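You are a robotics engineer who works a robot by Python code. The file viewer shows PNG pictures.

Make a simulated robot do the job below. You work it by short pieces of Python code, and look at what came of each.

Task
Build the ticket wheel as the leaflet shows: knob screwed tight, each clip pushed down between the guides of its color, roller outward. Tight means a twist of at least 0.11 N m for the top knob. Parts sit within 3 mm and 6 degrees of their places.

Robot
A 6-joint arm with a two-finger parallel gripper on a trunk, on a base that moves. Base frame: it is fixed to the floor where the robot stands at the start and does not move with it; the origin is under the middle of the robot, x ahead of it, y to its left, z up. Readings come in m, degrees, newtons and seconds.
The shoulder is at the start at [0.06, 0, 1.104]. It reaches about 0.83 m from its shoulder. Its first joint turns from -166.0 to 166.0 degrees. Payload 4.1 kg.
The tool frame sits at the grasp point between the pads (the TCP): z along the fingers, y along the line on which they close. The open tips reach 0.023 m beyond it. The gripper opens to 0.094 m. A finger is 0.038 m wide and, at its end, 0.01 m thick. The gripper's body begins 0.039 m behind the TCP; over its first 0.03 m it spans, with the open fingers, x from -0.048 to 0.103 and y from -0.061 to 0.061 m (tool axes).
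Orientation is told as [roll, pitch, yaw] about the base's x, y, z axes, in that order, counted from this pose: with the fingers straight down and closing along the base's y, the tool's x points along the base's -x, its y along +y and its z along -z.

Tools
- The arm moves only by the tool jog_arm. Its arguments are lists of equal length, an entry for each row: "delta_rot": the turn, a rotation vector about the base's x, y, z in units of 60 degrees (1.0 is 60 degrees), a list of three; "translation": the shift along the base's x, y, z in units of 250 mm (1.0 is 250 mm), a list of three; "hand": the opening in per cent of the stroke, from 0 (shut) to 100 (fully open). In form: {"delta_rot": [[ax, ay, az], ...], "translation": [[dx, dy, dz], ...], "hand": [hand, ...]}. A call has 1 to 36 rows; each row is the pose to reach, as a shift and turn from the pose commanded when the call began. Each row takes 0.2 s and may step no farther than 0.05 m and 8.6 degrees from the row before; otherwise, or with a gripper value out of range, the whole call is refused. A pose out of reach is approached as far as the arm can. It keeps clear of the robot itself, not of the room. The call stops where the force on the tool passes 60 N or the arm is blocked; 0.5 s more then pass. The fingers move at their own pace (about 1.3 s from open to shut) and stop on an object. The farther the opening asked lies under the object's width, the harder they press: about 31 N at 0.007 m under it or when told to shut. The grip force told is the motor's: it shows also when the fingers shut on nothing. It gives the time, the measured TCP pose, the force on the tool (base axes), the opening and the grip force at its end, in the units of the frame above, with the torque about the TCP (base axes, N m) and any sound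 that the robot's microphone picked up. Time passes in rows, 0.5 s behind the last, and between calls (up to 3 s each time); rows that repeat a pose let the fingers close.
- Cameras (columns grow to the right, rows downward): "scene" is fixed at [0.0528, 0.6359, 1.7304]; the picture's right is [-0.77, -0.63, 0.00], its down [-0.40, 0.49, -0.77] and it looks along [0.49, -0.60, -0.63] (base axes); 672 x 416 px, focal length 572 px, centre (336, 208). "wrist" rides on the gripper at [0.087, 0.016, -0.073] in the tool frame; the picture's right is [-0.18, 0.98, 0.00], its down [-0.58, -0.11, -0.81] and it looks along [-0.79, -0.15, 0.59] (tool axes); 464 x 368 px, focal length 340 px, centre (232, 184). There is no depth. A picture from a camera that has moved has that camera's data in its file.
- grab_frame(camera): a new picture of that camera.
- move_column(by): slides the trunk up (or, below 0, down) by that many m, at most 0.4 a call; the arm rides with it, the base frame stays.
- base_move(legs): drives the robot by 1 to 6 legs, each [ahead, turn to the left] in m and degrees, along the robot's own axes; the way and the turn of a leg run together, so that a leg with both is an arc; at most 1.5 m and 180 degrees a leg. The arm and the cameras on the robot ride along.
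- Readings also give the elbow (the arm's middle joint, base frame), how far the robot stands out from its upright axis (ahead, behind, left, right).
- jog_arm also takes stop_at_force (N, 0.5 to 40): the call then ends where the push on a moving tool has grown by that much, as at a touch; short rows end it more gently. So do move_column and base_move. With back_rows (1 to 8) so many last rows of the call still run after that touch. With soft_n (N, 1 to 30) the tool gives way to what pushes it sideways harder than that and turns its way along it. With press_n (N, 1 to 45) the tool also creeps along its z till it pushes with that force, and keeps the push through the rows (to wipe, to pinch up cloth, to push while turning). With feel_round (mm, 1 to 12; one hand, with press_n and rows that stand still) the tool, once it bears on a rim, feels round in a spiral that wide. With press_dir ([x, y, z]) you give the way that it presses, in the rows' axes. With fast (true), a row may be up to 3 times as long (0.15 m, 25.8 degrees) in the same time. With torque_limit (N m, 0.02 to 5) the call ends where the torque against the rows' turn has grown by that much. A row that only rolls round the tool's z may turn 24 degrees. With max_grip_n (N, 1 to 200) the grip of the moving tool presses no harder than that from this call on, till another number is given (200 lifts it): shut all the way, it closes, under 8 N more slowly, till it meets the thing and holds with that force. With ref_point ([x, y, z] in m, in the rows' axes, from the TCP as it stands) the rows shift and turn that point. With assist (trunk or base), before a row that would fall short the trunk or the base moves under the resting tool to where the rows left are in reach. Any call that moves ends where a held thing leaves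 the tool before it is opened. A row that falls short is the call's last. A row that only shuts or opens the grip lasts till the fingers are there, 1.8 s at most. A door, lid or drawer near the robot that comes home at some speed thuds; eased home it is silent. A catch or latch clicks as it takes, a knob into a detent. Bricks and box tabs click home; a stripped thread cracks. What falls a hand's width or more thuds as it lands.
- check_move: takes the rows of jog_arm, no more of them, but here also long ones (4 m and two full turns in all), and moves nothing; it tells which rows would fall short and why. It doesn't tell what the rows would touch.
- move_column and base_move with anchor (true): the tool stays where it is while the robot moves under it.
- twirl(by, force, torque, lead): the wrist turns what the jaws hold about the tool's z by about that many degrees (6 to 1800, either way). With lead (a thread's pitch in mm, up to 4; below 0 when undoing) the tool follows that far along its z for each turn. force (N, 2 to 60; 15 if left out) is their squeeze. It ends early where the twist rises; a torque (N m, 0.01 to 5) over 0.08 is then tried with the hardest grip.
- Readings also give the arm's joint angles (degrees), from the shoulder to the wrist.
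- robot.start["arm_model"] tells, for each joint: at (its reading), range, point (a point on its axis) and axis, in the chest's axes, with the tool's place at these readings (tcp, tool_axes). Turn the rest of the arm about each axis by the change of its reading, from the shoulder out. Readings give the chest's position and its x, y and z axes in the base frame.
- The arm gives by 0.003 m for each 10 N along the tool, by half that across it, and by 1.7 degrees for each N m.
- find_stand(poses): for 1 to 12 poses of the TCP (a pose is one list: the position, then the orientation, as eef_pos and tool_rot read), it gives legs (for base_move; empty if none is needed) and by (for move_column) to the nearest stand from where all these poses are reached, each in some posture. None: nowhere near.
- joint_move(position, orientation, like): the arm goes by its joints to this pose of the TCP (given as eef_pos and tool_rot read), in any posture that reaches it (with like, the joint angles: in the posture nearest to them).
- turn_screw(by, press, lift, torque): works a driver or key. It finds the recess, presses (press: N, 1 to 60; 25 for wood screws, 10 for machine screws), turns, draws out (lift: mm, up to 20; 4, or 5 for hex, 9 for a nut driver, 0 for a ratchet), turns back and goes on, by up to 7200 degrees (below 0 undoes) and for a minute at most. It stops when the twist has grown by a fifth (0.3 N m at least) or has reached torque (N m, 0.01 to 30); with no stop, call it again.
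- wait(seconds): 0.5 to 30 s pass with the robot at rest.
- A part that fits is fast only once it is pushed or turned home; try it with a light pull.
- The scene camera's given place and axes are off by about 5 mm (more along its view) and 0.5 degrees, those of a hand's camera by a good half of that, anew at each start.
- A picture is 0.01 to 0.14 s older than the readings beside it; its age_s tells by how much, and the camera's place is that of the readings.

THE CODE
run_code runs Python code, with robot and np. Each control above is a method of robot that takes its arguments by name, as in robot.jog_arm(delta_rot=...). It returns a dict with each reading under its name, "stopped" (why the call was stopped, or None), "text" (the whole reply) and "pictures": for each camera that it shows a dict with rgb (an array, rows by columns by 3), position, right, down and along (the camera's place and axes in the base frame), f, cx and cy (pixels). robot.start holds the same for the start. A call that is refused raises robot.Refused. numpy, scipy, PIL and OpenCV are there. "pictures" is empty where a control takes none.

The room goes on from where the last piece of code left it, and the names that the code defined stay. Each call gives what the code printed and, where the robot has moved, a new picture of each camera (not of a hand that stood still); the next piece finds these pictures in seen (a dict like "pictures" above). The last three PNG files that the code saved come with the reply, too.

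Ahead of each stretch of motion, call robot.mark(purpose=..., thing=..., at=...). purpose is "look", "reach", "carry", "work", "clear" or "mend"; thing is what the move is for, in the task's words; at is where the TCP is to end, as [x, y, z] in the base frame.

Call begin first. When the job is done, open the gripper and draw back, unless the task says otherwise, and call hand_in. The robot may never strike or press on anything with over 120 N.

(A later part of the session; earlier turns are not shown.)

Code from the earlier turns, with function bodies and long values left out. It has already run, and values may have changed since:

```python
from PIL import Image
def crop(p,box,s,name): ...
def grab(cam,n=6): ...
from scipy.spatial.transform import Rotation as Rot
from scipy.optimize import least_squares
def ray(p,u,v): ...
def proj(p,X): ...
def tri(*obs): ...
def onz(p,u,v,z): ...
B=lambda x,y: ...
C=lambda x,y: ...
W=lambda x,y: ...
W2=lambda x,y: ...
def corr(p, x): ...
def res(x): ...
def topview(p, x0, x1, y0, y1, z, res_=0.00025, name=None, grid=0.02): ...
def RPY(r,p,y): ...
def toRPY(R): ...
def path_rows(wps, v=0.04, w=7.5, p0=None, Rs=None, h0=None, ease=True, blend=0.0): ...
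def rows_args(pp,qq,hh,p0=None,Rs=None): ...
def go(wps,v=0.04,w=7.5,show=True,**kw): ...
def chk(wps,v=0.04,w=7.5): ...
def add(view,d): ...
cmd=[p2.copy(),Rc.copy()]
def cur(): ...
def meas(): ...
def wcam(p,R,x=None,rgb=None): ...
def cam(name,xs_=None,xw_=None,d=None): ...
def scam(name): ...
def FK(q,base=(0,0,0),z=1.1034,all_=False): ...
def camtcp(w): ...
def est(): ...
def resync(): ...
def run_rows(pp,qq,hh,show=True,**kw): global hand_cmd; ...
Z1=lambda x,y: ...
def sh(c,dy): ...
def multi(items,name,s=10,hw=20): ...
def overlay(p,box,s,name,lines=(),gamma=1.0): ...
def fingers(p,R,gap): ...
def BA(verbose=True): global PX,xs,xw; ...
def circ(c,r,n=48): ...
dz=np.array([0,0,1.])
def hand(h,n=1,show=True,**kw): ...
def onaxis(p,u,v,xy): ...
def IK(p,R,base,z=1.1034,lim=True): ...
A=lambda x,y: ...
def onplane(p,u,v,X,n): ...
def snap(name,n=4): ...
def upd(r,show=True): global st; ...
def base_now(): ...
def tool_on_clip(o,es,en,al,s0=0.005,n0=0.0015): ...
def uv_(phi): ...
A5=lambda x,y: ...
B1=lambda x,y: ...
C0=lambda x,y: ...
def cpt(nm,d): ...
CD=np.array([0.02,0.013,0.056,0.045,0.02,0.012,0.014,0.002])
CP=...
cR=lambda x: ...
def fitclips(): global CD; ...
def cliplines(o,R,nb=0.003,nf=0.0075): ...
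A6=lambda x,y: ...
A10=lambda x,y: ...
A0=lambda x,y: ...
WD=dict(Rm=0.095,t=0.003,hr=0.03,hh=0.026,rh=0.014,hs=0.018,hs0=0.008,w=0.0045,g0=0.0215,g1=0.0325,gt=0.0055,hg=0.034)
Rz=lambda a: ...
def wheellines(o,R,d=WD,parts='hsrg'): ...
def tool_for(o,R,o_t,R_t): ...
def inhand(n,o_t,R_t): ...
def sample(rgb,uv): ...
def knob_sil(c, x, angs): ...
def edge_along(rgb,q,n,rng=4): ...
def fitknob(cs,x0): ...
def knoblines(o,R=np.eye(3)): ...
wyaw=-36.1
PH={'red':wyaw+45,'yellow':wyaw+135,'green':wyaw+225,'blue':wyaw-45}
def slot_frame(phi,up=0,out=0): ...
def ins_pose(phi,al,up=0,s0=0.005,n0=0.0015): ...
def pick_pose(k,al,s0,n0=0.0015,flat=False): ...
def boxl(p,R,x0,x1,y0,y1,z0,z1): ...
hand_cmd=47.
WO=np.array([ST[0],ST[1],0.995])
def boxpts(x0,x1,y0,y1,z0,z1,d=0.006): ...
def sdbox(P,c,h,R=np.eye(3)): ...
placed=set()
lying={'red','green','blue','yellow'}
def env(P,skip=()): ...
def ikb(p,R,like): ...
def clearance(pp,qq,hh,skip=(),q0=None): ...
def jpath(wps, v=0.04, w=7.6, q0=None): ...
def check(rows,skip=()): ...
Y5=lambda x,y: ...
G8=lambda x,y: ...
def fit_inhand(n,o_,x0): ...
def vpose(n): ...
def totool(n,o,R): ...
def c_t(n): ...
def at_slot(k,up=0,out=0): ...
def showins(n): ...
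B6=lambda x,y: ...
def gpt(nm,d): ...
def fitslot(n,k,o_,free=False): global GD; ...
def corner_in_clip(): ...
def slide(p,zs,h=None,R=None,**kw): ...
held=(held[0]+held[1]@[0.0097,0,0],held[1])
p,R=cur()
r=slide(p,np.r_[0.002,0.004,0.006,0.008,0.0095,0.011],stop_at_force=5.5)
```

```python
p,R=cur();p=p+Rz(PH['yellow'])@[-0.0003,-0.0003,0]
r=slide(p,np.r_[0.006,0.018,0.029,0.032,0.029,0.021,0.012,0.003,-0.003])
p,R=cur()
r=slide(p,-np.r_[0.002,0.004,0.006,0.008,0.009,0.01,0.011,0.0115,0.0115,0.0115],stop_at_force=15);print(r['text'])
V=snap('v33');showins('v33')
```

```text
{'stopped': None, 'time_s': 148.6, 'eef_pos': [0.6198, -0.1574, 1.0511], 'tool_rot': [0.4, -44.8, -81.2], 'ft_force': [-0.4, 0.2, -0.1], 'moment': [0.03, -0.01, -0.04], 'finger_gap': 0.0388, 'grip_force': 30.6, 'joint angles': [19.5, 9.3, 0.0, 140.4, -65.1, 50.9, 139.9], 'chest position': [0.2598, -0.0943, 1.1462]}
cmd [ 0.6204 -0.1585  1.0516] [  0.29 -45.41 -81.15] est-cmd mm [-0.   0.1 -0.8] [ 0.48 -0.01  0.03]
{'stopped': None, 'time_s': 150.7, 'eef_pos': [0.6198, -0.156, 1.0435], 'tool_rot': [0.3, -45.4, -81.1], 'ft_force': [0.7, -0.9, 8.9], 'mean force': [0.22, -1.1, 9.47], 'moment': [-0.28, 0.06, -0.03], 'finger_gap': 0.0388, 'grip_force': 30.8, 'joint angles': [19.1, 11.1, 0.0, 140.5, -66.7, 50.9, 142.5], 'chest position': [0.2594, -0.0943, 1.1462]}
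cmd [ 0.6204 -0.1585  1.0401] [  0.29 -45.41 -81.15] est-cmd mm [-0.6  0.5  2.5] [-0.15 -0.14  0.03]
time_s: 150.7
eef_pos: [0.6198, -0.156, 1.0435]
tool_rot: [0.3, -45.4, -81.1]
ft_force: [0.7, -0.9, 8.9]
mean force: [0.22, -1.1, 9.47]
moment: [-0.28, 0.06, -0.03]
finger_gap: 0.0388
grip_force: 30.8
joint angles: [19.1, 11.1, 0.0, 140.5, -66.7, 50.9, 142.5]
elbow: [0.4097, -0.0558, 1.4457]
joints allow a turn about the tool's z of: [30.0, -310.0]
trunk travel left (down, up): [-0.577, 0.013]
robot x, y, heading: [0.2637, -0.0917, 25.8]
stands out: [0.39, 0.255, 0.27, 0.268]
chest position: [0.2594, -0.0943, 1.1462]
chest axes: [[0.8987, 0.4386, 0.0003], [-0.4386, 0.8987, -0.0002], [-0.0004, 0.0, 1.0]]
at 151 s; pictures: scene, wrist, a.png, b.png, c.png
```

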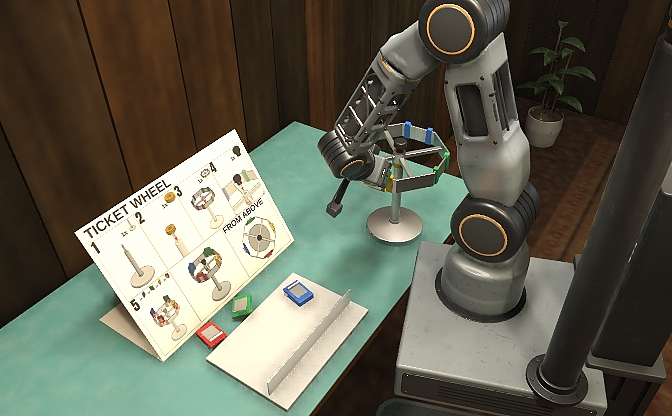

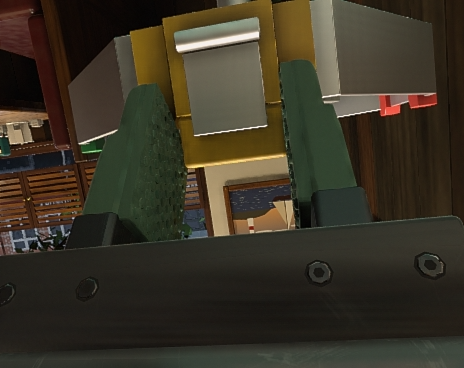

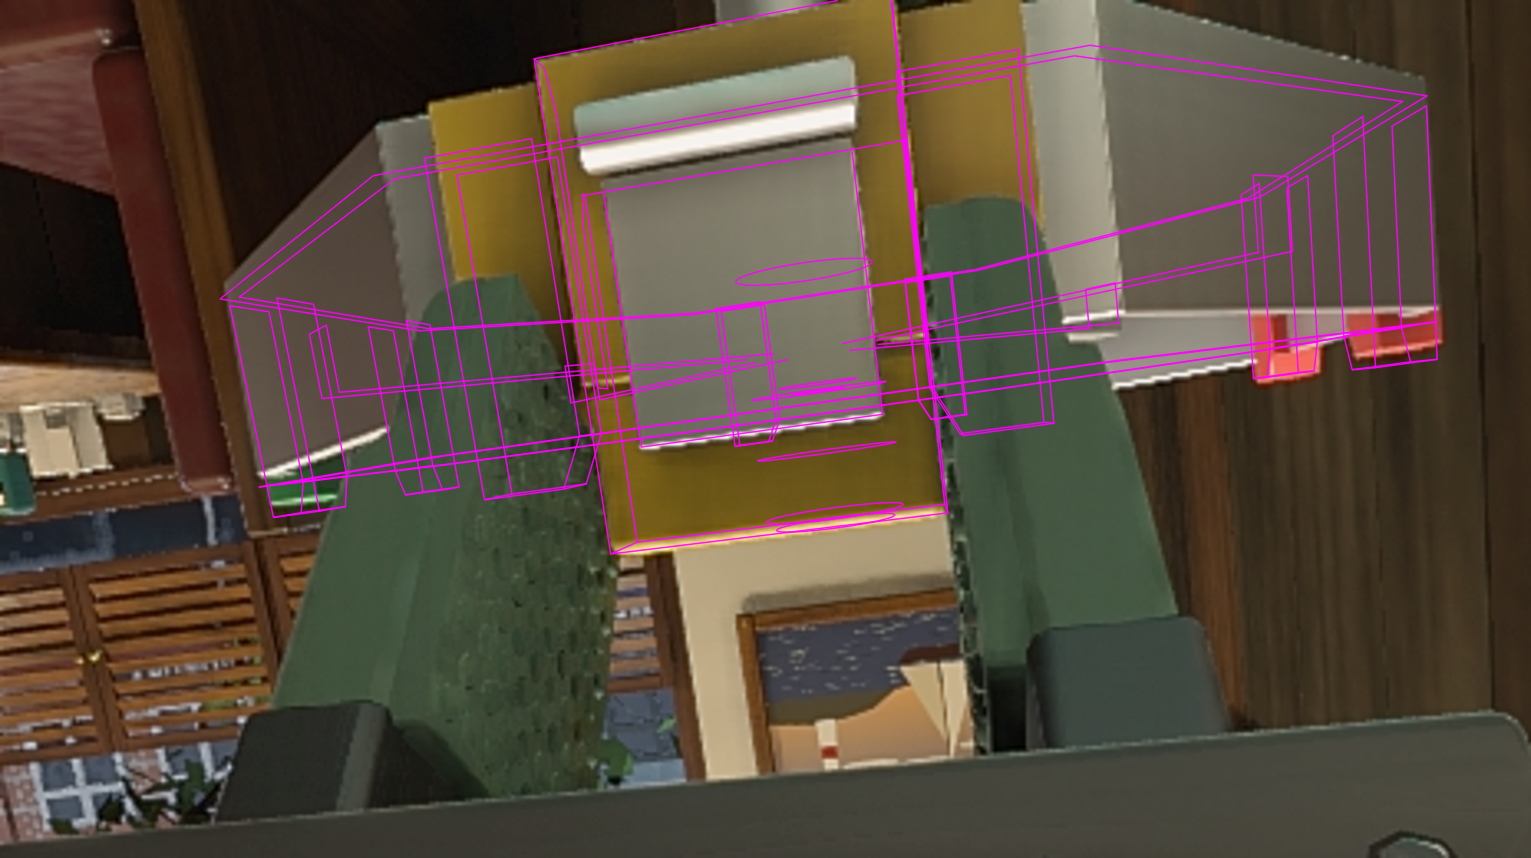

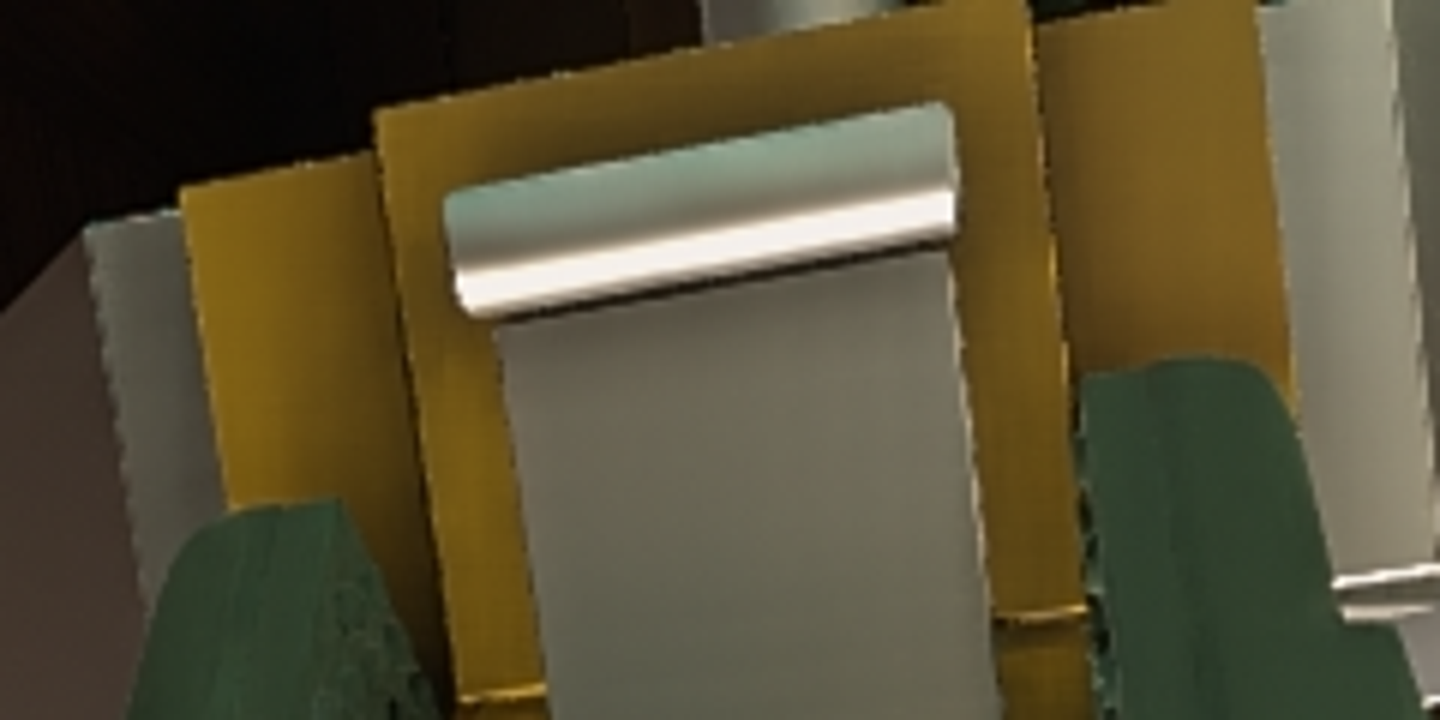

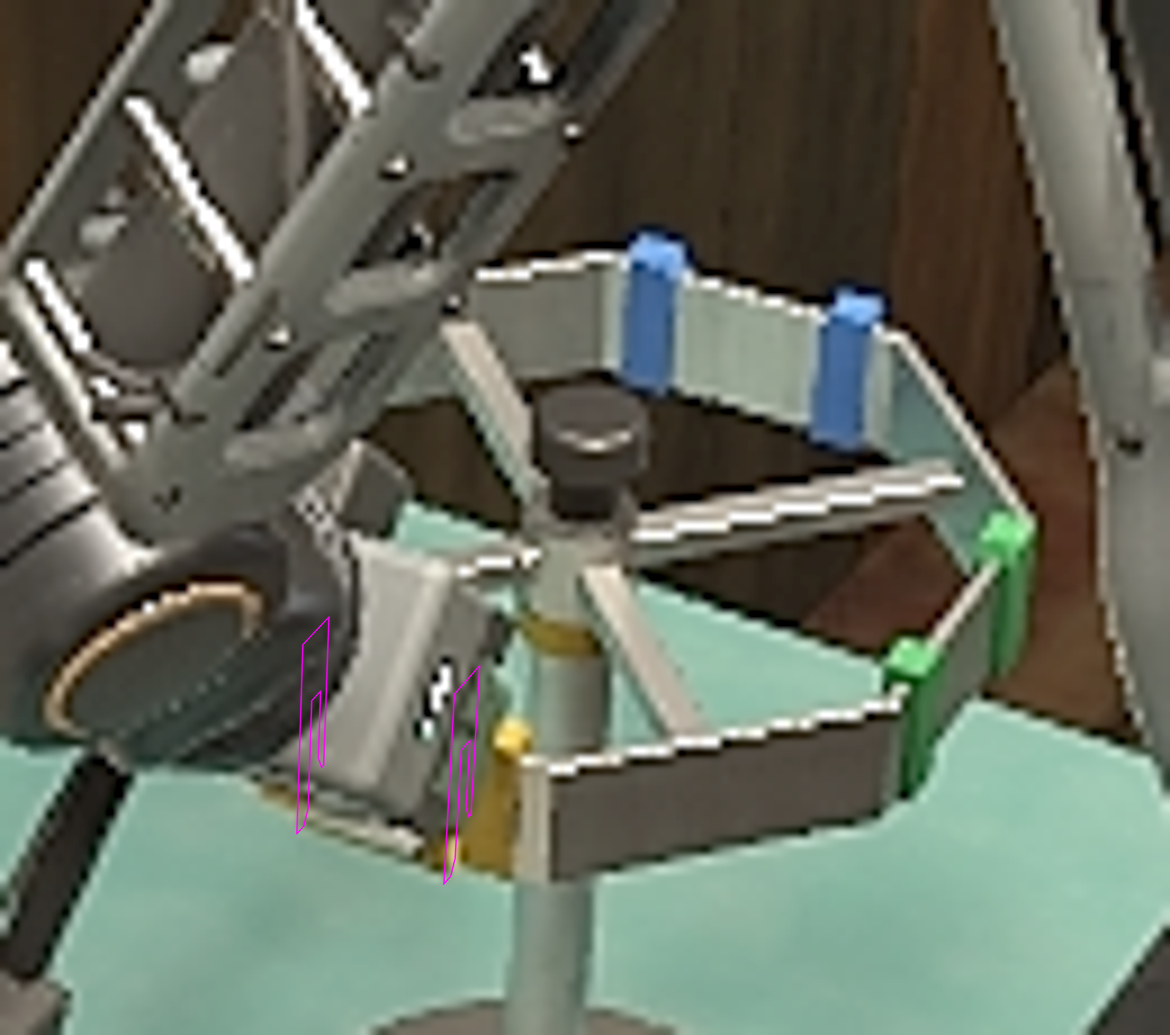

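```python
p,R=cur()
r=slide(p,np.r_[0.003,0.006,0.008,0.0095,0.0105,0.0105,0.0105])
V=snap('v34')
Image.fromarray(np.hstack([overlay(c_t(n),(100,0,180,70),6,None,[],0.6) for n in('v30','v33','v34')])).save('a.png')
```

```text
{'stopped': None, 'time_s': 152.2, 'eef_pos': [0.6196, -0.1575, 1.0502], 'tool_rot': [0.3, -44.8, -81.2], 'ft_force': [0.7, -2.2, -0.3], 'mean force': [-0.46, -0.71, -1.28], 'moment': [0.01, 0.01, -0.07], 'finger_gap': 0.0388, 'grip_force': 30.7, 'joint angles': [19.5, 9.4, 0.0, 140.3, -65.0, 50.9, 139.9], 'chest position': [0.2598, -0.0944, 1.1462]}
cmd [ 0.6204 -0.1585  1.0506] [  0.29 -45.41 -81.15] est-cmd mm [ 0.1  0.1 -0.8] [ 0.49  0.01 -0.04]
at 152 s; pictures: scene, wrist, a.png
```

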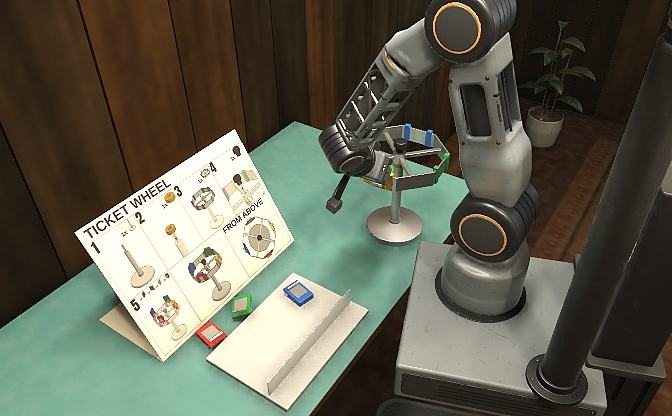

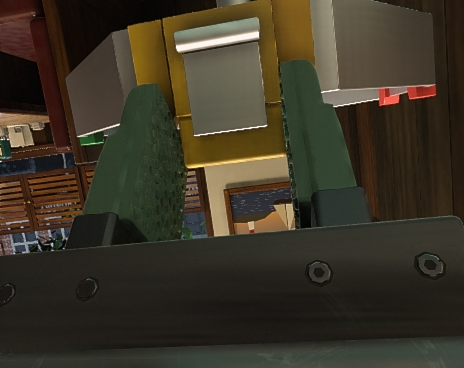

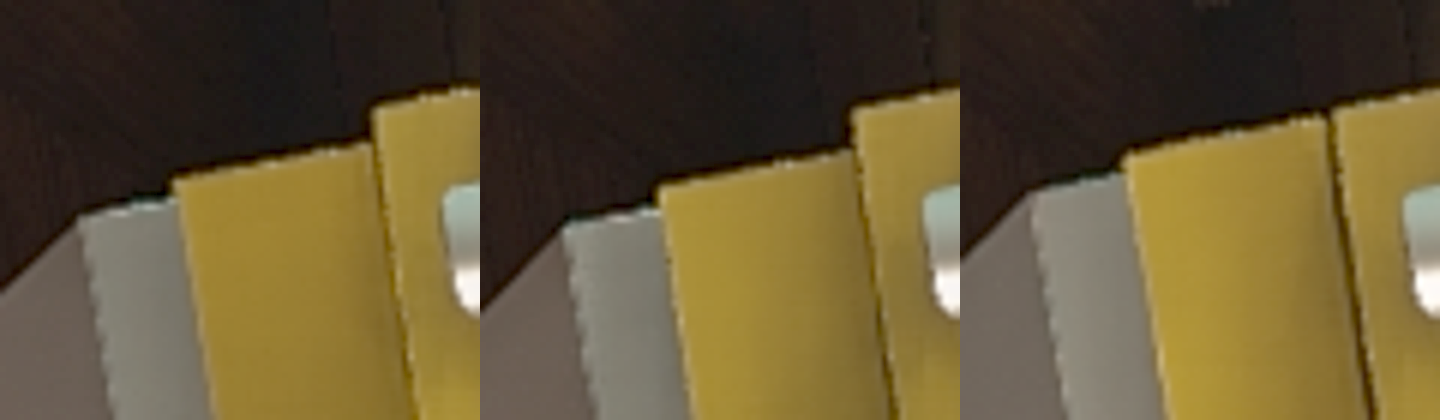

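```python
p,R=cur()
r=slide(p,[-0.0015,-0.003])
robot.mark(purpose='clear',thing='yellow clip',at=(p+[0,0.03,0.03]).round(3).tolist())
r=hand(56);V=snap('v35')
held=None;placed.add('yellow');cmd[1]=est()[1]
Image.fromarray(np.hstack([overlay(c_t(n),(100,0,180,70),6,None,[],0.6) for n in('v30','v33','v35')])).save('a.png')
p,R=cur();gp,gR=pick_pose('blue',41,0.003,0.0015)
rows=jpath([(p+0.03*uv_(PH['yellow'])+0.025*dz,R,None),(gp+[0.02,0,0.09],gR,None),(gp+[0.002,0,0.028],gR,58)]);check(rows)
clearance([gp],[gR],[57],q0=np.array([-6,49,0,139,-147,47,7.]));
```

```text
{'stopped': None, 'time_s': 152.9, 'eef_pos': [0.6204, -0.1588, 1.0469], 'tool_rot': [0.4, -44.8, -81.3], 'ft_force': [-0.5, 0.3, -0.4], 'moment': [-0.03, 0.01, -0.01], 'finger_gap': 0.0388, 'grip_force': 30.7, 'joint angles': [19.5, 9.9, 0.0, 140.4, -65.5, 50.7, 140.7], 'chest position': [0.2598, -0.0943, 1.1462]}
cmd [ 0.6204 -0.1585  1.0476] [  0.29 -45.41 -81.15] est-cmd mm [-0.2 -0.1 -0.3] [ 0.5  -0.08 -0.02]
{'stopped': None, 'time_s': 153.6, 'eef_pos': [0.6198, -0.1591, 1.047], 'tool_rot': [0.4, -44.8, -81.3], 'ft_force': [0.6, 0.2, -0.3], 'mean force': [-0.09, -0.11, -0.16], 'moment': [0.01, 0.01, 0.0], 'finger_gap': 0.053, 'grip_force': 0.1, 'joint angles': [19.5, 10.0, 0.0, 140.5, -65.6, 50.6, 140.9], 'chest position': [0.2598, -0.0944, 1.1462]}
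cmd [ 0.6204 -0.1585  1.0476] [  0.29 -45.41 -81.15] est-cmd mm [-0.2 -0.4 -1. ] [ 0.51 -0.07 -0.07]
35 rows; clear mm {'table': (41, 34), 'tray': (30, 34), 'rail': (23, 34), 'wheel': (18, 0), 'cyellow': (6, 0), 'lblue': (18, 34)}
 q min [  -5.    6.    0.  140. -146.   36.   -6.] max [ 20.  44.   0. 144. -58.  56. 141.] step [4. 9. 0. 1. 5. 6. 7.] end [  -5.   44.    0.  142. -146.   46.    5.]
would fall short: row 26, 27, 28, 29, 30, 31, 32, 33, 34, 35 (row 26: joint 6 at its end (1 is at the shoulder); short by 0.006 m and 135.0 degrees; another posture of the arm reaches the last pose; with assist the robot looks for a place from which the rows are in reach)
1 rows; clear mm {'table': (13, 0), 'tray': (2, 0), 'rail': (3, 0), 'lblue': (7, 0)}
 q min [  -6.   49.    0.  139. -148.   47.    7.] max [  -5.   51.    0.  139. -147.   49.    8.] step [1. 2. 0. 0. 1. 2. 1.] end [  -5.   51.    0.  139. -148.   49.    8.]
at 154 s; pictures: scene, wrist, a.png
```

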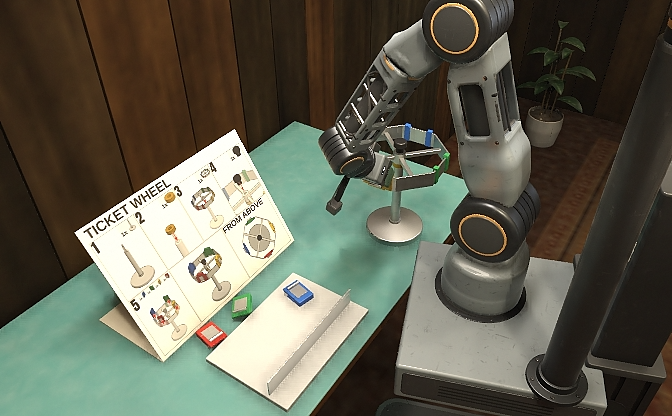

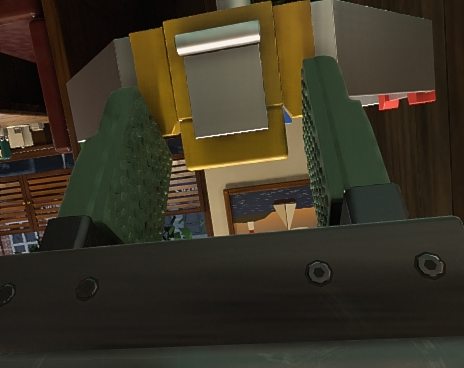

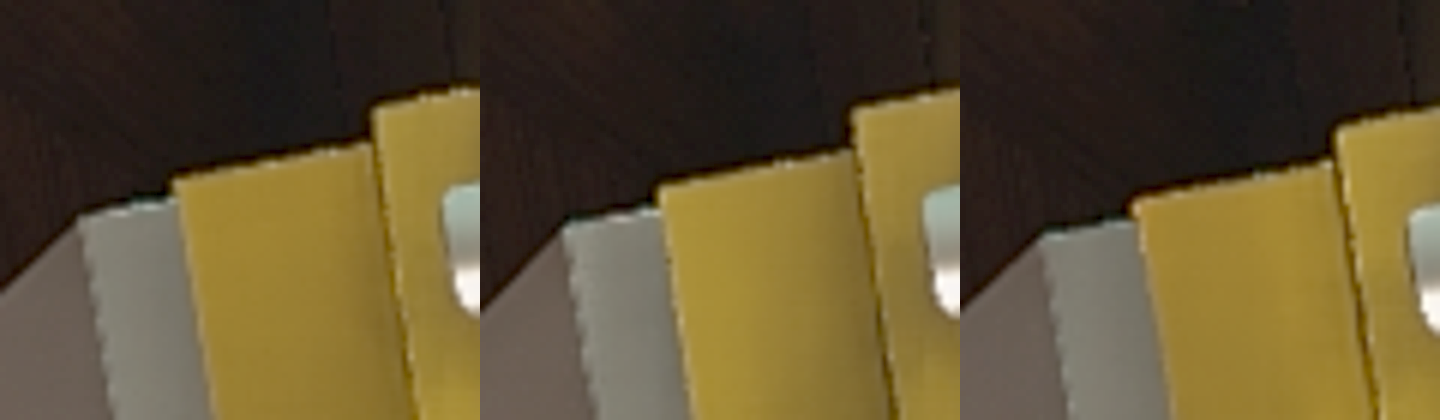

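```python
def rows_args(pp,qq,hh,p0=None,Rs=None):
    if p0 is None: p0,Rs=cur()
    rv=[];last=np.zeros(3)
    for q in qq:
        v=Rot.from_matrix(q@Rs.T).as_rotvec();n=np.linalg.norm(v)
        if n>1e-6:
            w=v*(1-2*np.pi/n)
            if np.linalg.norm(w-last)<np.linalg.norm(v-last): v=w
        rv.append(v);last=v
    return dict(delta_rot=(np.degrees(rv)/60).tolist(),translation=((np.array(pp)-p0)/0.25).tolist(),hand=[float(h) for h in hh])
def run_checked(rows,**kw):
    k=int(np.ceil(len(rows[0])/36));idx=np.arange(len(rows[0])-1,-1,-k)[::-1]
    t=robot.check_move(**rows_args(*[a[idx] for a in rows]))['text'];print(t)
    assert t.startswith('every row')
    try: return run_rows(*rows,**kw)
    except robot.Refused as ex:
        print('refused',ex);m=len(rows[0])//2
        r=run_rows(*[a[:m] for a in rows],**kw);assert not r['stopped']
        return run_rows(*[a[m:] for a in rows],**kw)
gp,gR=pick_pose('blue',41,0.006,0.002)
rows=jpath([(p+0.03*uv_(PH['yellow'])+0.025*dz,R,None),(gp+[0.02,0,0.09],gR,None),(gp+[0.002,0,0.028],gR,58)]);clearance(*rows)
r=run_checked(rows);V=snap('v36')
overlay(cam('v36'),(120,0,340,240),5,'a.png',cliplines(CP['blue'][:3],cR(CP['blue'])))
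```

```text
35 rows; clear mm {'table': (42, 34), 'tray': (30, 34), 'rail': (25, 34), 'wheel': (18, 0), 'cyellow': (6, 0), 'lblue': (18, 34)}
 q min [  -4.    6.    0.  140. -146.   36.   -6.] max [ 20.  44.   0. 143. -58.  56. 141.] step [4. 9. 0. 1. 5. 6. 7.] end [  -4.   44.    0.  141. -146.   45.    5.]
every row is in reach
{'stopped': None, 'time_s': 161.1, 'eef_pos': [0.6421, 0.0436, 0.8716], 'tool_rot': [-0.2, 40.9, 172.8], 'ft_force': [-0.9, -0.6, -0.6], 'moment': [-0.01, -0.02, -0.05], 'finger_gap': 0.053, 'grip_force': 0.1, 'joint angles': [-4.4, 44.6, 0.0, 141.2, -146.3, 45.7, 5.2], 'chest position': [0.2599, -0.0942, 1.1462]}
cmd [0.6428 0.0423 0.8721] [ -0.01  40.99 172.82] est-cmd mm [ 0.6  1.2 -0.6] [0.24 0.15 0.1 ]
at 161 s; pictures: scene, wrist, a.png
```

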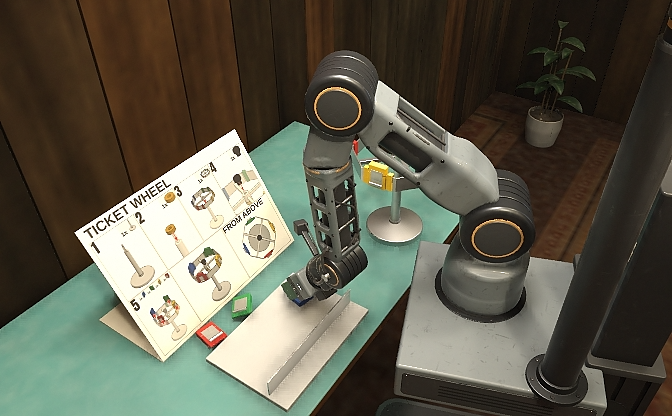

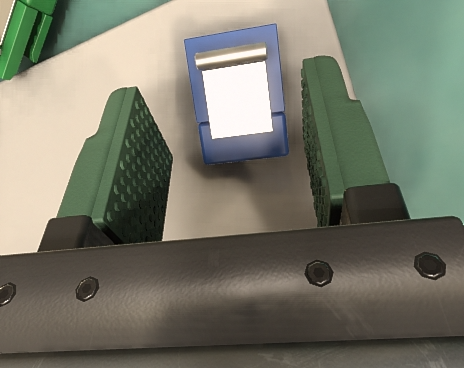

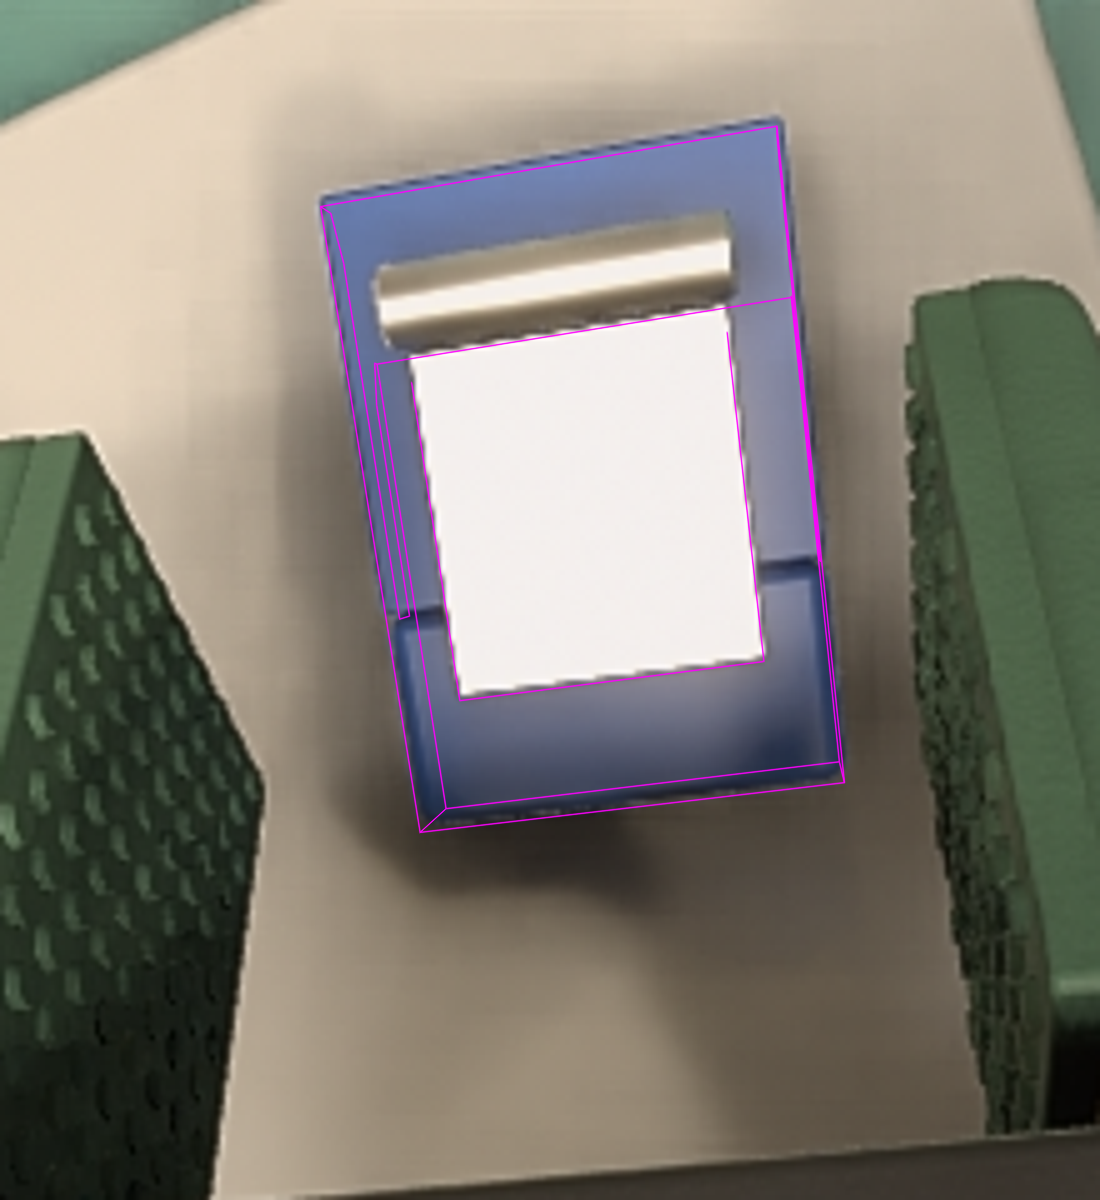

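```python
gp,gR=pick_pose('blue',41,0.0048,0.0028)
robot.mark(purpose='reach',thing='blue clip',at=gp.round(3).tolist())
cmd[0]=vpose('v36')[0]
clearance([gp],[gR],[56])
r=go([(gp+[0.001,0,0.012],gR,56),(gp,gR,56)],v=0.012,stop_at_force=5)
assert not r['stopped']
r=hand(30);V=snap('v37')
held=totool('v37',CP['blue'][:3],cR(CP['blue']));held[0][1]=0;lying.discard('blue')
overlay(c_t('v37'),(120,0,340,240),5,'a.png',cliplines(*held));corner_in_clip()
p,R=cur()
rows=jpath([(p+[0.012,0,0.05],R,None),(*at_slot('blue',0.062,0.02),None),(*at_slot('blue',0.046),None)]);check(rows)
```

```text
1 rows; clear mm {'table': (15, 0), 'tray': (3, 0), 'rail': (5, 0), 'lblue': (6, 0)}
 q min [  -5.   45.    0.  139. -148.   46.    5.] max [  -4.   51.    0.  141. -146.   49.    8.] step [0. 6. 0. 2. 1. 3. 2.] end [  -5.   51.    0.  139. -148.   49.    8.]
{'stopped': None, 'time_s': 162.5, 'eef_pos': [0.639, 0.0422, 0.8436], 'tool_rot': [-0.2, 40.9, 172.8], 'ft_force': [-0.8, -0.4, 0.2], 'moment': [-0.01, 0.01, 0.0], 'finger_gap': 0.053, 'grip_force': 0.0, 'joint angles': [-4.5, 50.7, 0.0, 139.0, -148.1, 48.9, 8.0], 'chest position': [0.2599, -0.0943, 1.1462]}
cmd [0.6396 0.0425 0.8449] [ -0.01  40.99 172.82] est-cmd mm [ 1.1 -1.5 -0.5] [0.13 0.23 0.08]
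{'stopped': None, 'time_s': 163.2, 'eef_pos': [0.6385, 0.042, 0.8436], 'tool_rot': [-0.2, 40.9, 172.8], 'ft_force': [-0.4, 0.1, 0.6], 'mean force': [0.08, 0.19, -0.24], 'moment': [0.0, 0.02, 0.02], 'finger_gap': 0.0391, 'grip_force': 31.3, 'joint angles': [-4.5, 50.7, 0.0, 139.0, -148.1, 48.9, 8.1], 'chest position': [0.2598, -0.0943, 1.1462]}
cmd [0.6396 0.0425 0.8449] [ -0.01  40.99 172.82] est-cmd mm [ 0.7 -1.7 -0.5] [0.13 0.23 0.08]
corner s,n [0.0053 0.     0.0025] alpha 40.835329679728744 short by 0.0005943495799577026
33 rows; clear mm {'table': (31, 0), 'tray': (20, 0), 'rail': (21, 0), 'wheel': (-30, 15), 'cyellow': (28, 11)}
 q min [  -4.   39.    0.   51. -148.   42. -152.] max [ 79.  57.   0. 142.  23. 116.   8.] step [ 3.  7.  0.  7.  8.  4. 10.] end [  78.   54.    0.   59.   23.  111. -152.]
every row is in reach
at 163 s; pictures: scene, wrist, a.png
```

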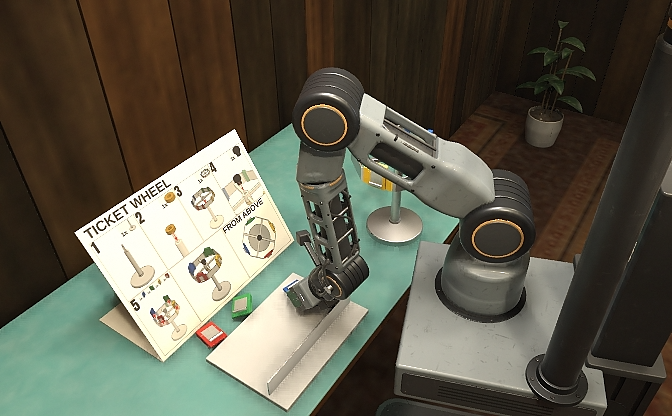

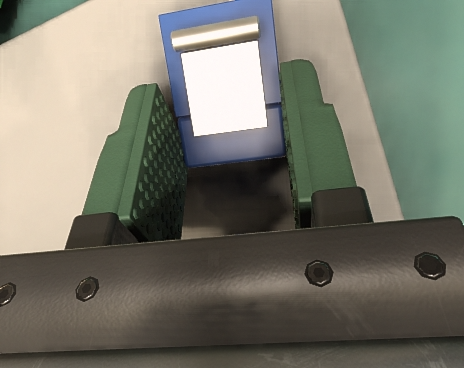

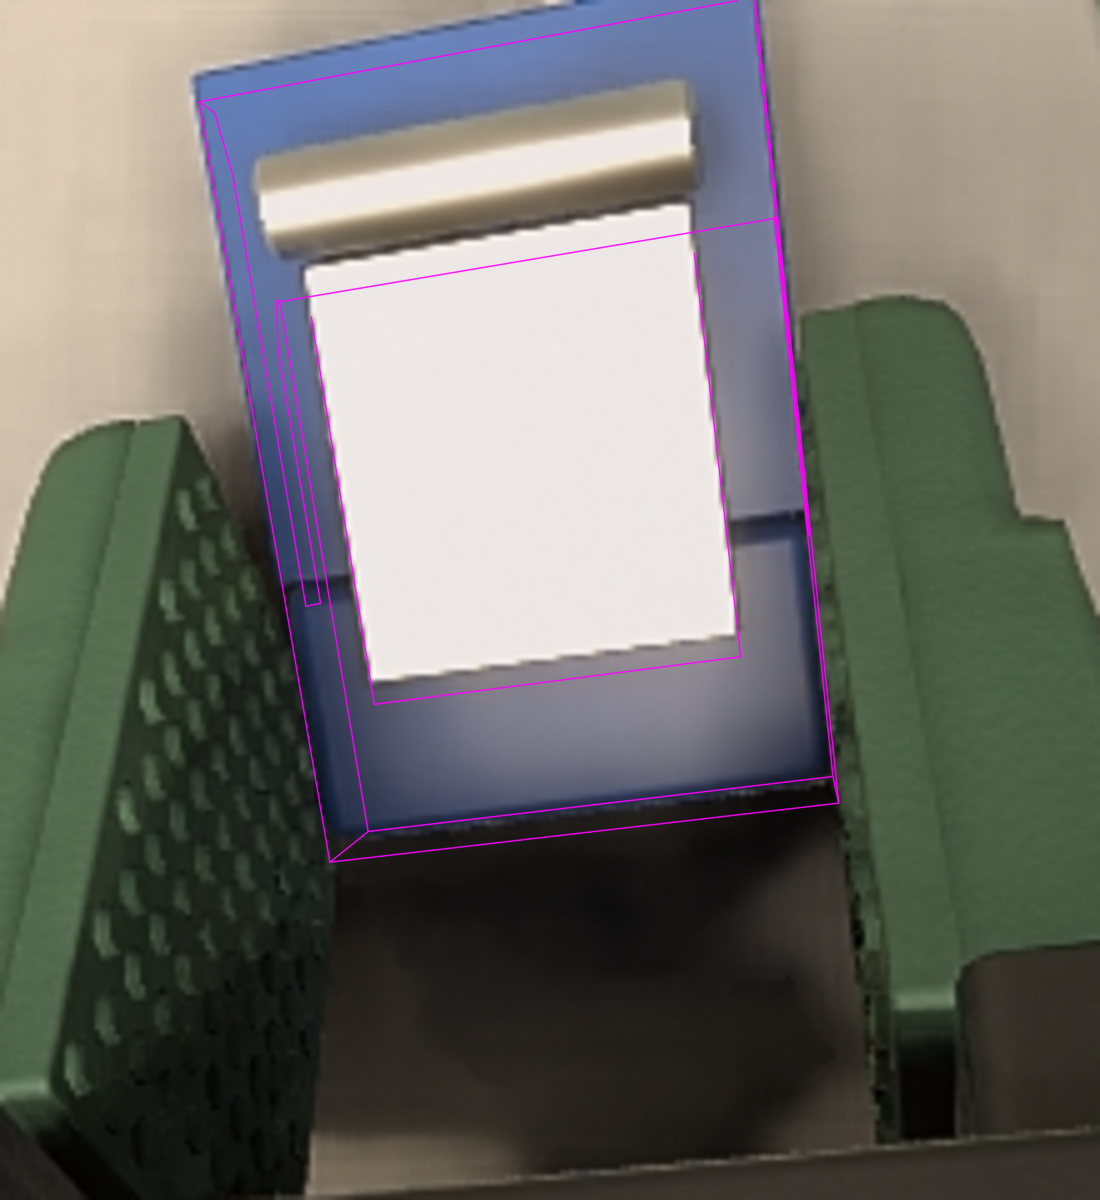

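```python
def fit_inhand(o_,x0,sr=0.006,sn=0.0007):
    c=wcam(np.zeros(3),np.eye(3))
    def pose(x): return x0[0]+x0[1]@x[:3],x0[1]@Rot.from_rotvec(x[3:]).as_matrix()
    def res(x):
        o,R=pose(x);return np.r_[np.concatenate([(proj(c,o+R@cpt(k,CD))-uv)/0.3 for k,uv in o_.items()]),x[:3]/[0.005,0.002,sn],x[3:]/sr]
    s=least_squares(res,np.zeros(6),x_scale=0.003);print('inhand',(s.x[:3]*1000).round(1),np.degrees(s.x[3:]).round(1),s.cost,np.sqrt(np.diag(np.linalg.inv(s.jac.T@s.jac))));return pose(s.x)
CD=np.array([0.02,0.013,0.056,0.044,0.02,0.012,0.014,0.0015])
held=fit_inhand({'F+':Y5(190,76),'P+':Y5(371,685),'P-':Y5(739,634)},held);corner_in_clip()
rows=jpath([(p+[0.012,0,0.05],R,None),([12,19,0,115,-85,52,-45],None),([52,33,0,78,-5,92,-122],None),(*at_slot('blue',0.044),None)]);check(rows)
print(rows[0][::2])
```

```text
inhand [ 1.5 -0.   0.1] [ 0.  -0.2  0.1] 1.3807743828237338 [0.0001 0.0001 0.0004 0.0059 0.0053 0.0023]
corner s,n [0.0038 0.     0.0024] alpha 40.674806234995195 short by -0.0007934813962614095
30 rows; clear mm {'table': (31, 0), 'tray': (20, 0), 'rail': (19, 0), 'wheel': (2, 29)}
 q min [  -4.   19.    0.   59. -148.   42. -151.] max [ 78.  54.   0. 142.  23. 111.   8.] step [4. 7. 0. 4. 9. 4. 7.] end [  78.   54.    0.   59.   23.  111. -151.]
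every row is in reach
[[ 0.6412  0.0435  0.8643]
 [ 0.6801  0.0373  0.9292]
 [ 0.7294  0.0203  0.9866]
 [ 0.7702 -0.0079  1.0462]
 [ 0.798  -0.0484  1.1046]
 [ 0.8067 -0.0988  1.1415]
 [ 0.7979 -0.1481  1.152 ]
 [ 0.7804 -0.1873  1.1514]
 [ 0.7609 -0.2165  1.1462]
 [ 0.7433 -0.2384  1.1408]
 [ 0.7297 -0.2578  1.1379]
 [ 0.7203 -0.2803  1.1389]
 [ 0.7108 -0.3117  1.1359]
 [ 0.6945 -0.3517  1.12  ]
 [ 0.667  -0.3974  1.0963]]
at 163 s; pictures: scene, wrist
```

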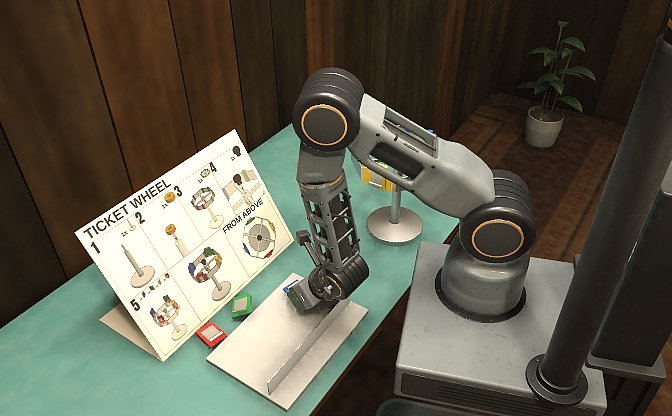

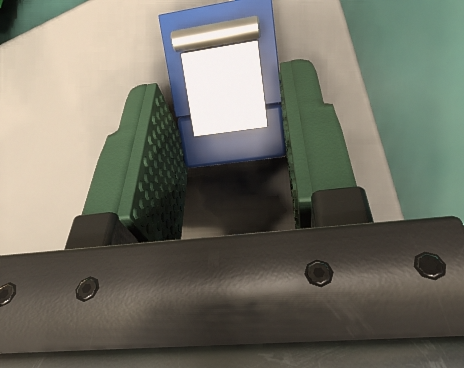

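```python
robot.mark(purpose='carry',thing='blue clip',at=at_slot('blue')[0].round(3).tolist())
rows=jpath([(p+[0.012,0,0.05],R,None),([12,17,0,120,-85,52,-45],None),([52,31,0,82,-5,90,-122],None),(*at_slot('blue',0.057),None)])
pe,Re=at_slot('blue',0.046)
rows=(np.vstack([rows[0],pe+0.004*dz,pe]),np.concatenate([rows[1],[Re,Re]]),np.r_[rows[2],hand_cmd,hand_cmd]);clearance(*rows)
r=run_checked(rows);V=snap('v38');showins('v38')
```

```text
31 rows; clear mm {'table': (31, 0), 'tray': (20, 0), 'rail': (19, 0), 'wheel': (4, 30)}
 q min [  -4.   17.    0.   58. -148.   42. -151.] max [ 78.  54.   0. 142.  23. 113.   8.] step [5. 7. 0. 4. 9. 4. 7.] end [  78.   54.    0.   59.   23.  112. -151.]
every row is in reach
{'stopped': None, 'time_s': 169.7, 'eef_pos': [0.6582, -0.4102, 1.0908], 'tool_rot': [-0.3, -48.9, 99.1], 'ft_force': [0.7, -0.7, -0.8], 'moment': [0.0, -0.01, 0.01], 'finger_gap': 0.0391, 'grip_force': 30.9, 'joint angles': [78.5, 53.5, 0.0, 58.9, 22.8, 111.3, -151.8], 'chest position': [0.2598, -0.0945, 1.1462]}
cmd [ 0.6582 -0.4092  1.0918] [  0.15 -49.33  98.75] est-cmd mm [ 0.7 -0.8 -0.4] [-0.2  -0.24  0.03]
at 170 s; pictures: scene, wrist, a.png, b.png, c.png
```

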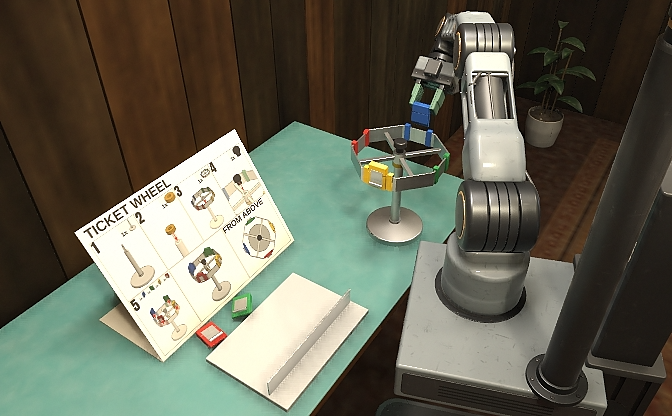

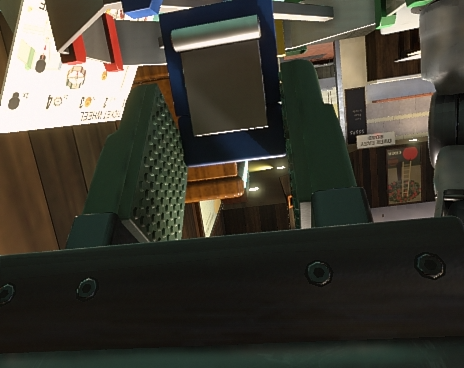

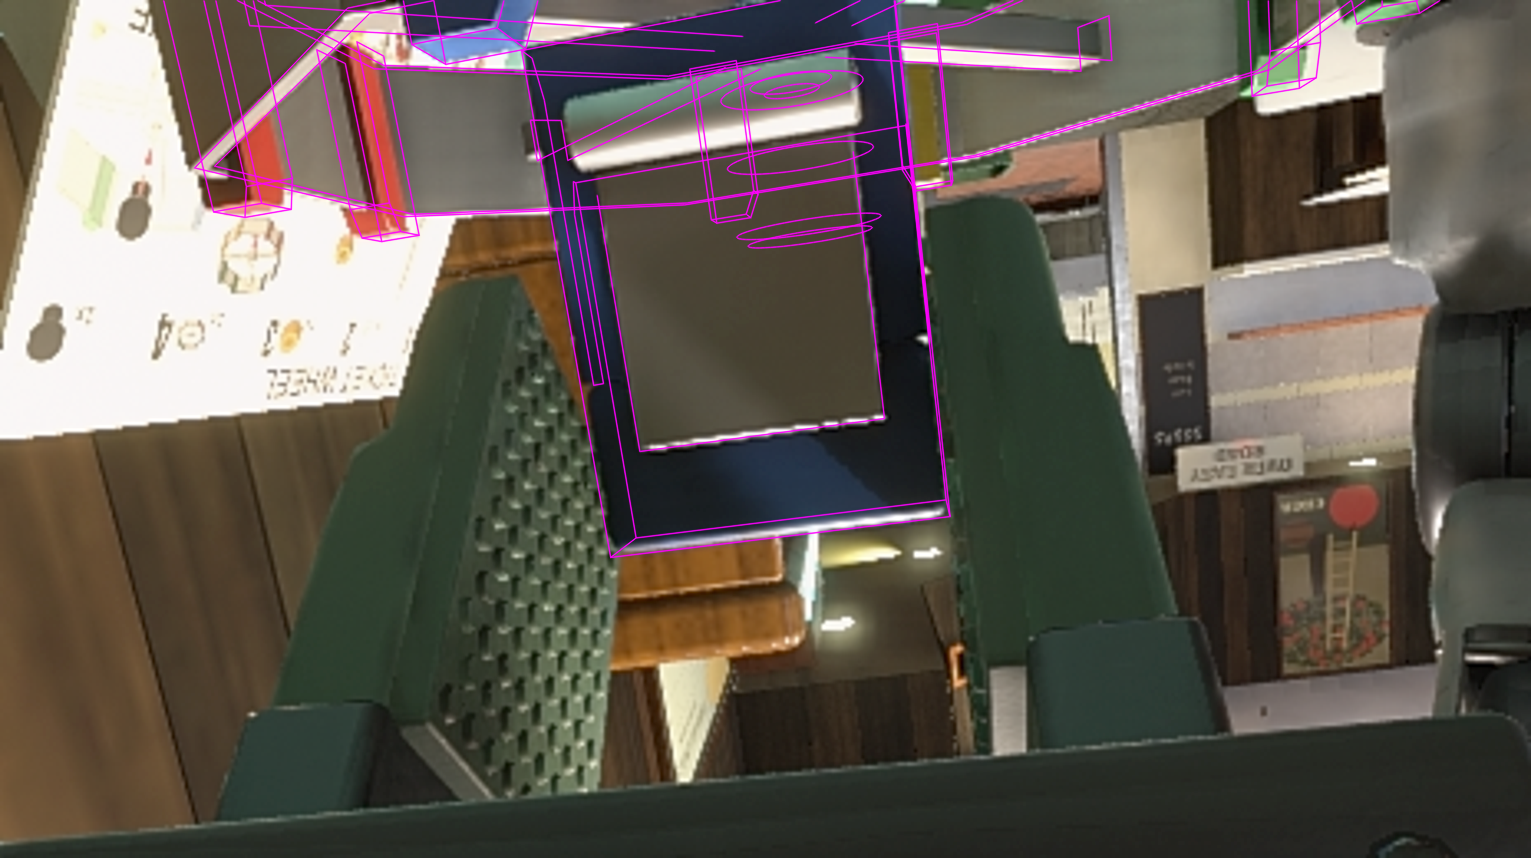

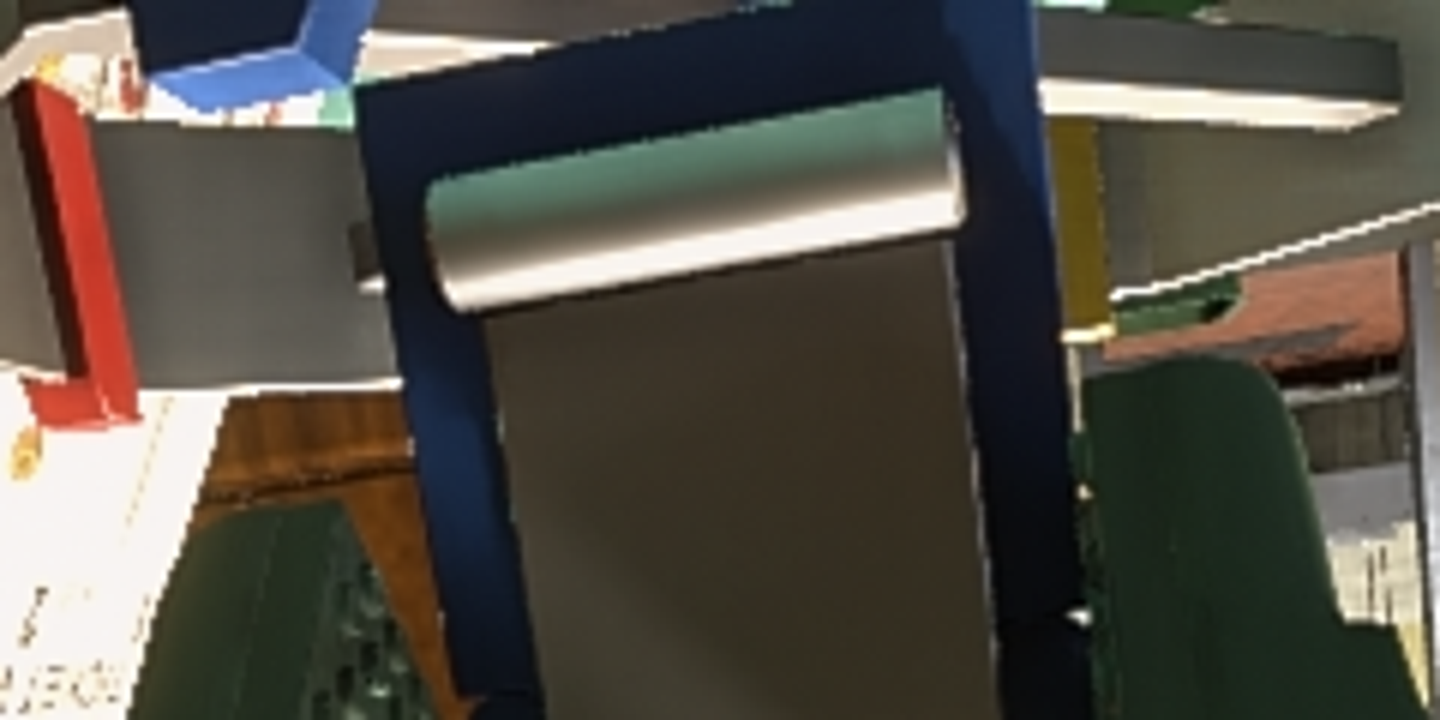

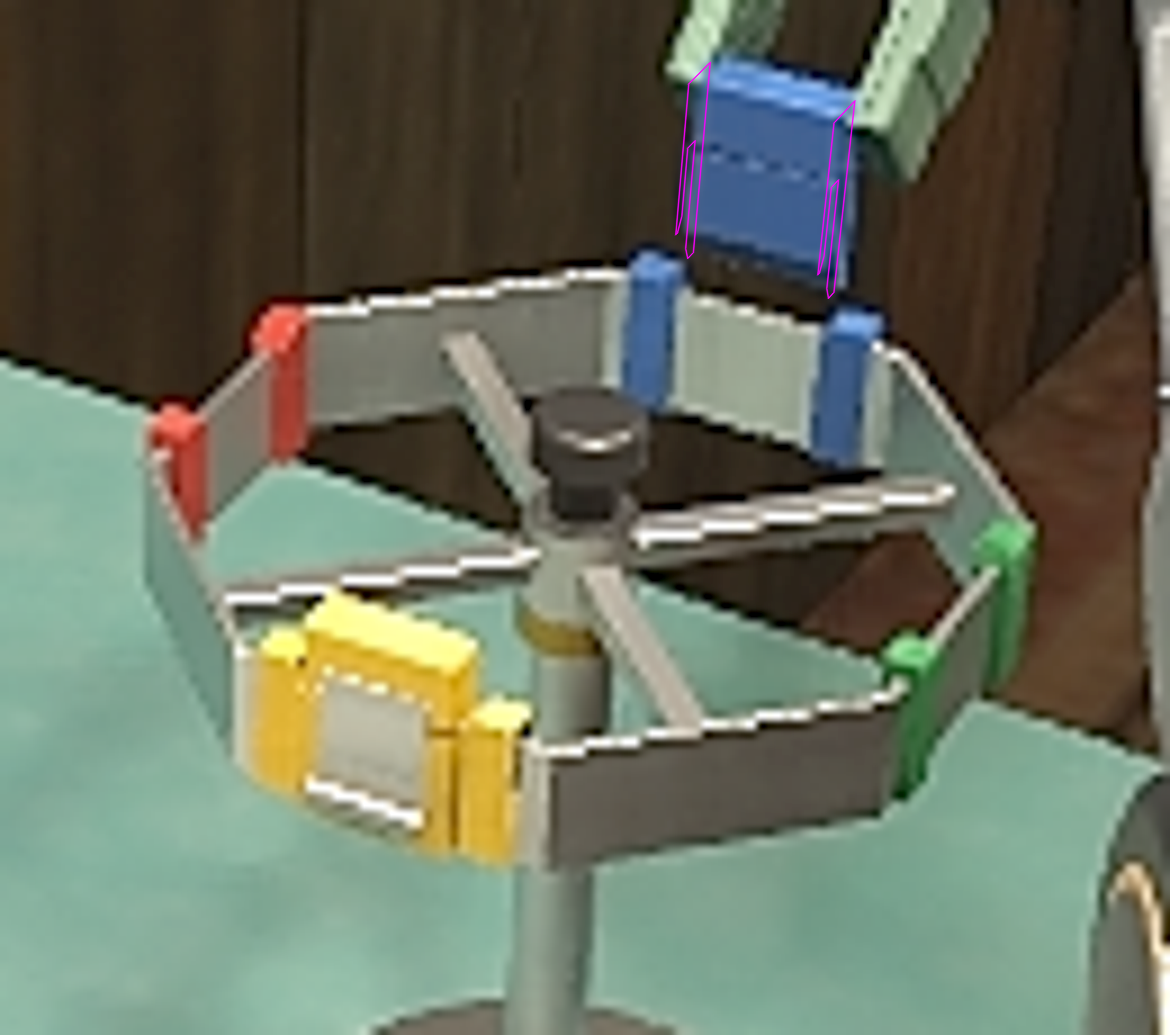

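```python
WL=wheellines(WO,Rz(wyaw))
Image.fromarray(np.vstack([np.hstack([overlay(cam('v38'),b,8,None,L_,0.8) for b in((50,0,170,80),(320,0,400,80))]) for L_ in([],WL)])).save('a.png')
Image.fromarray(np.vstack([np.hstack([overlay(cam('v28'),b,8,None,L_,0.8) for b in((55,22,175,102),(320,0,400,80))]) for L_ in([],WL)])).save('b.png')
e,x=fitslot('v38','blue',{'OL':B6(147,78),'IL':B6(298,48),'oL':B6(206,116),'iL':B6(345,86),'dL':W(190,166)})
```

```text
slot offset r,t,z mm [-2.19  1.3  -0.78] yaw -0.38 [0.0207 0.0234 0.034  0.0048 0.0355] 7.997212314260863 [0.0016 0.0006 0.0004 0.0047]
slot mouth rel. rim top r,t,z mm [ 2.88 -0.81 22.46] rot err [ 0.14 -0.15  0.39]
at 170 s; pictures: a.png, b.png
```

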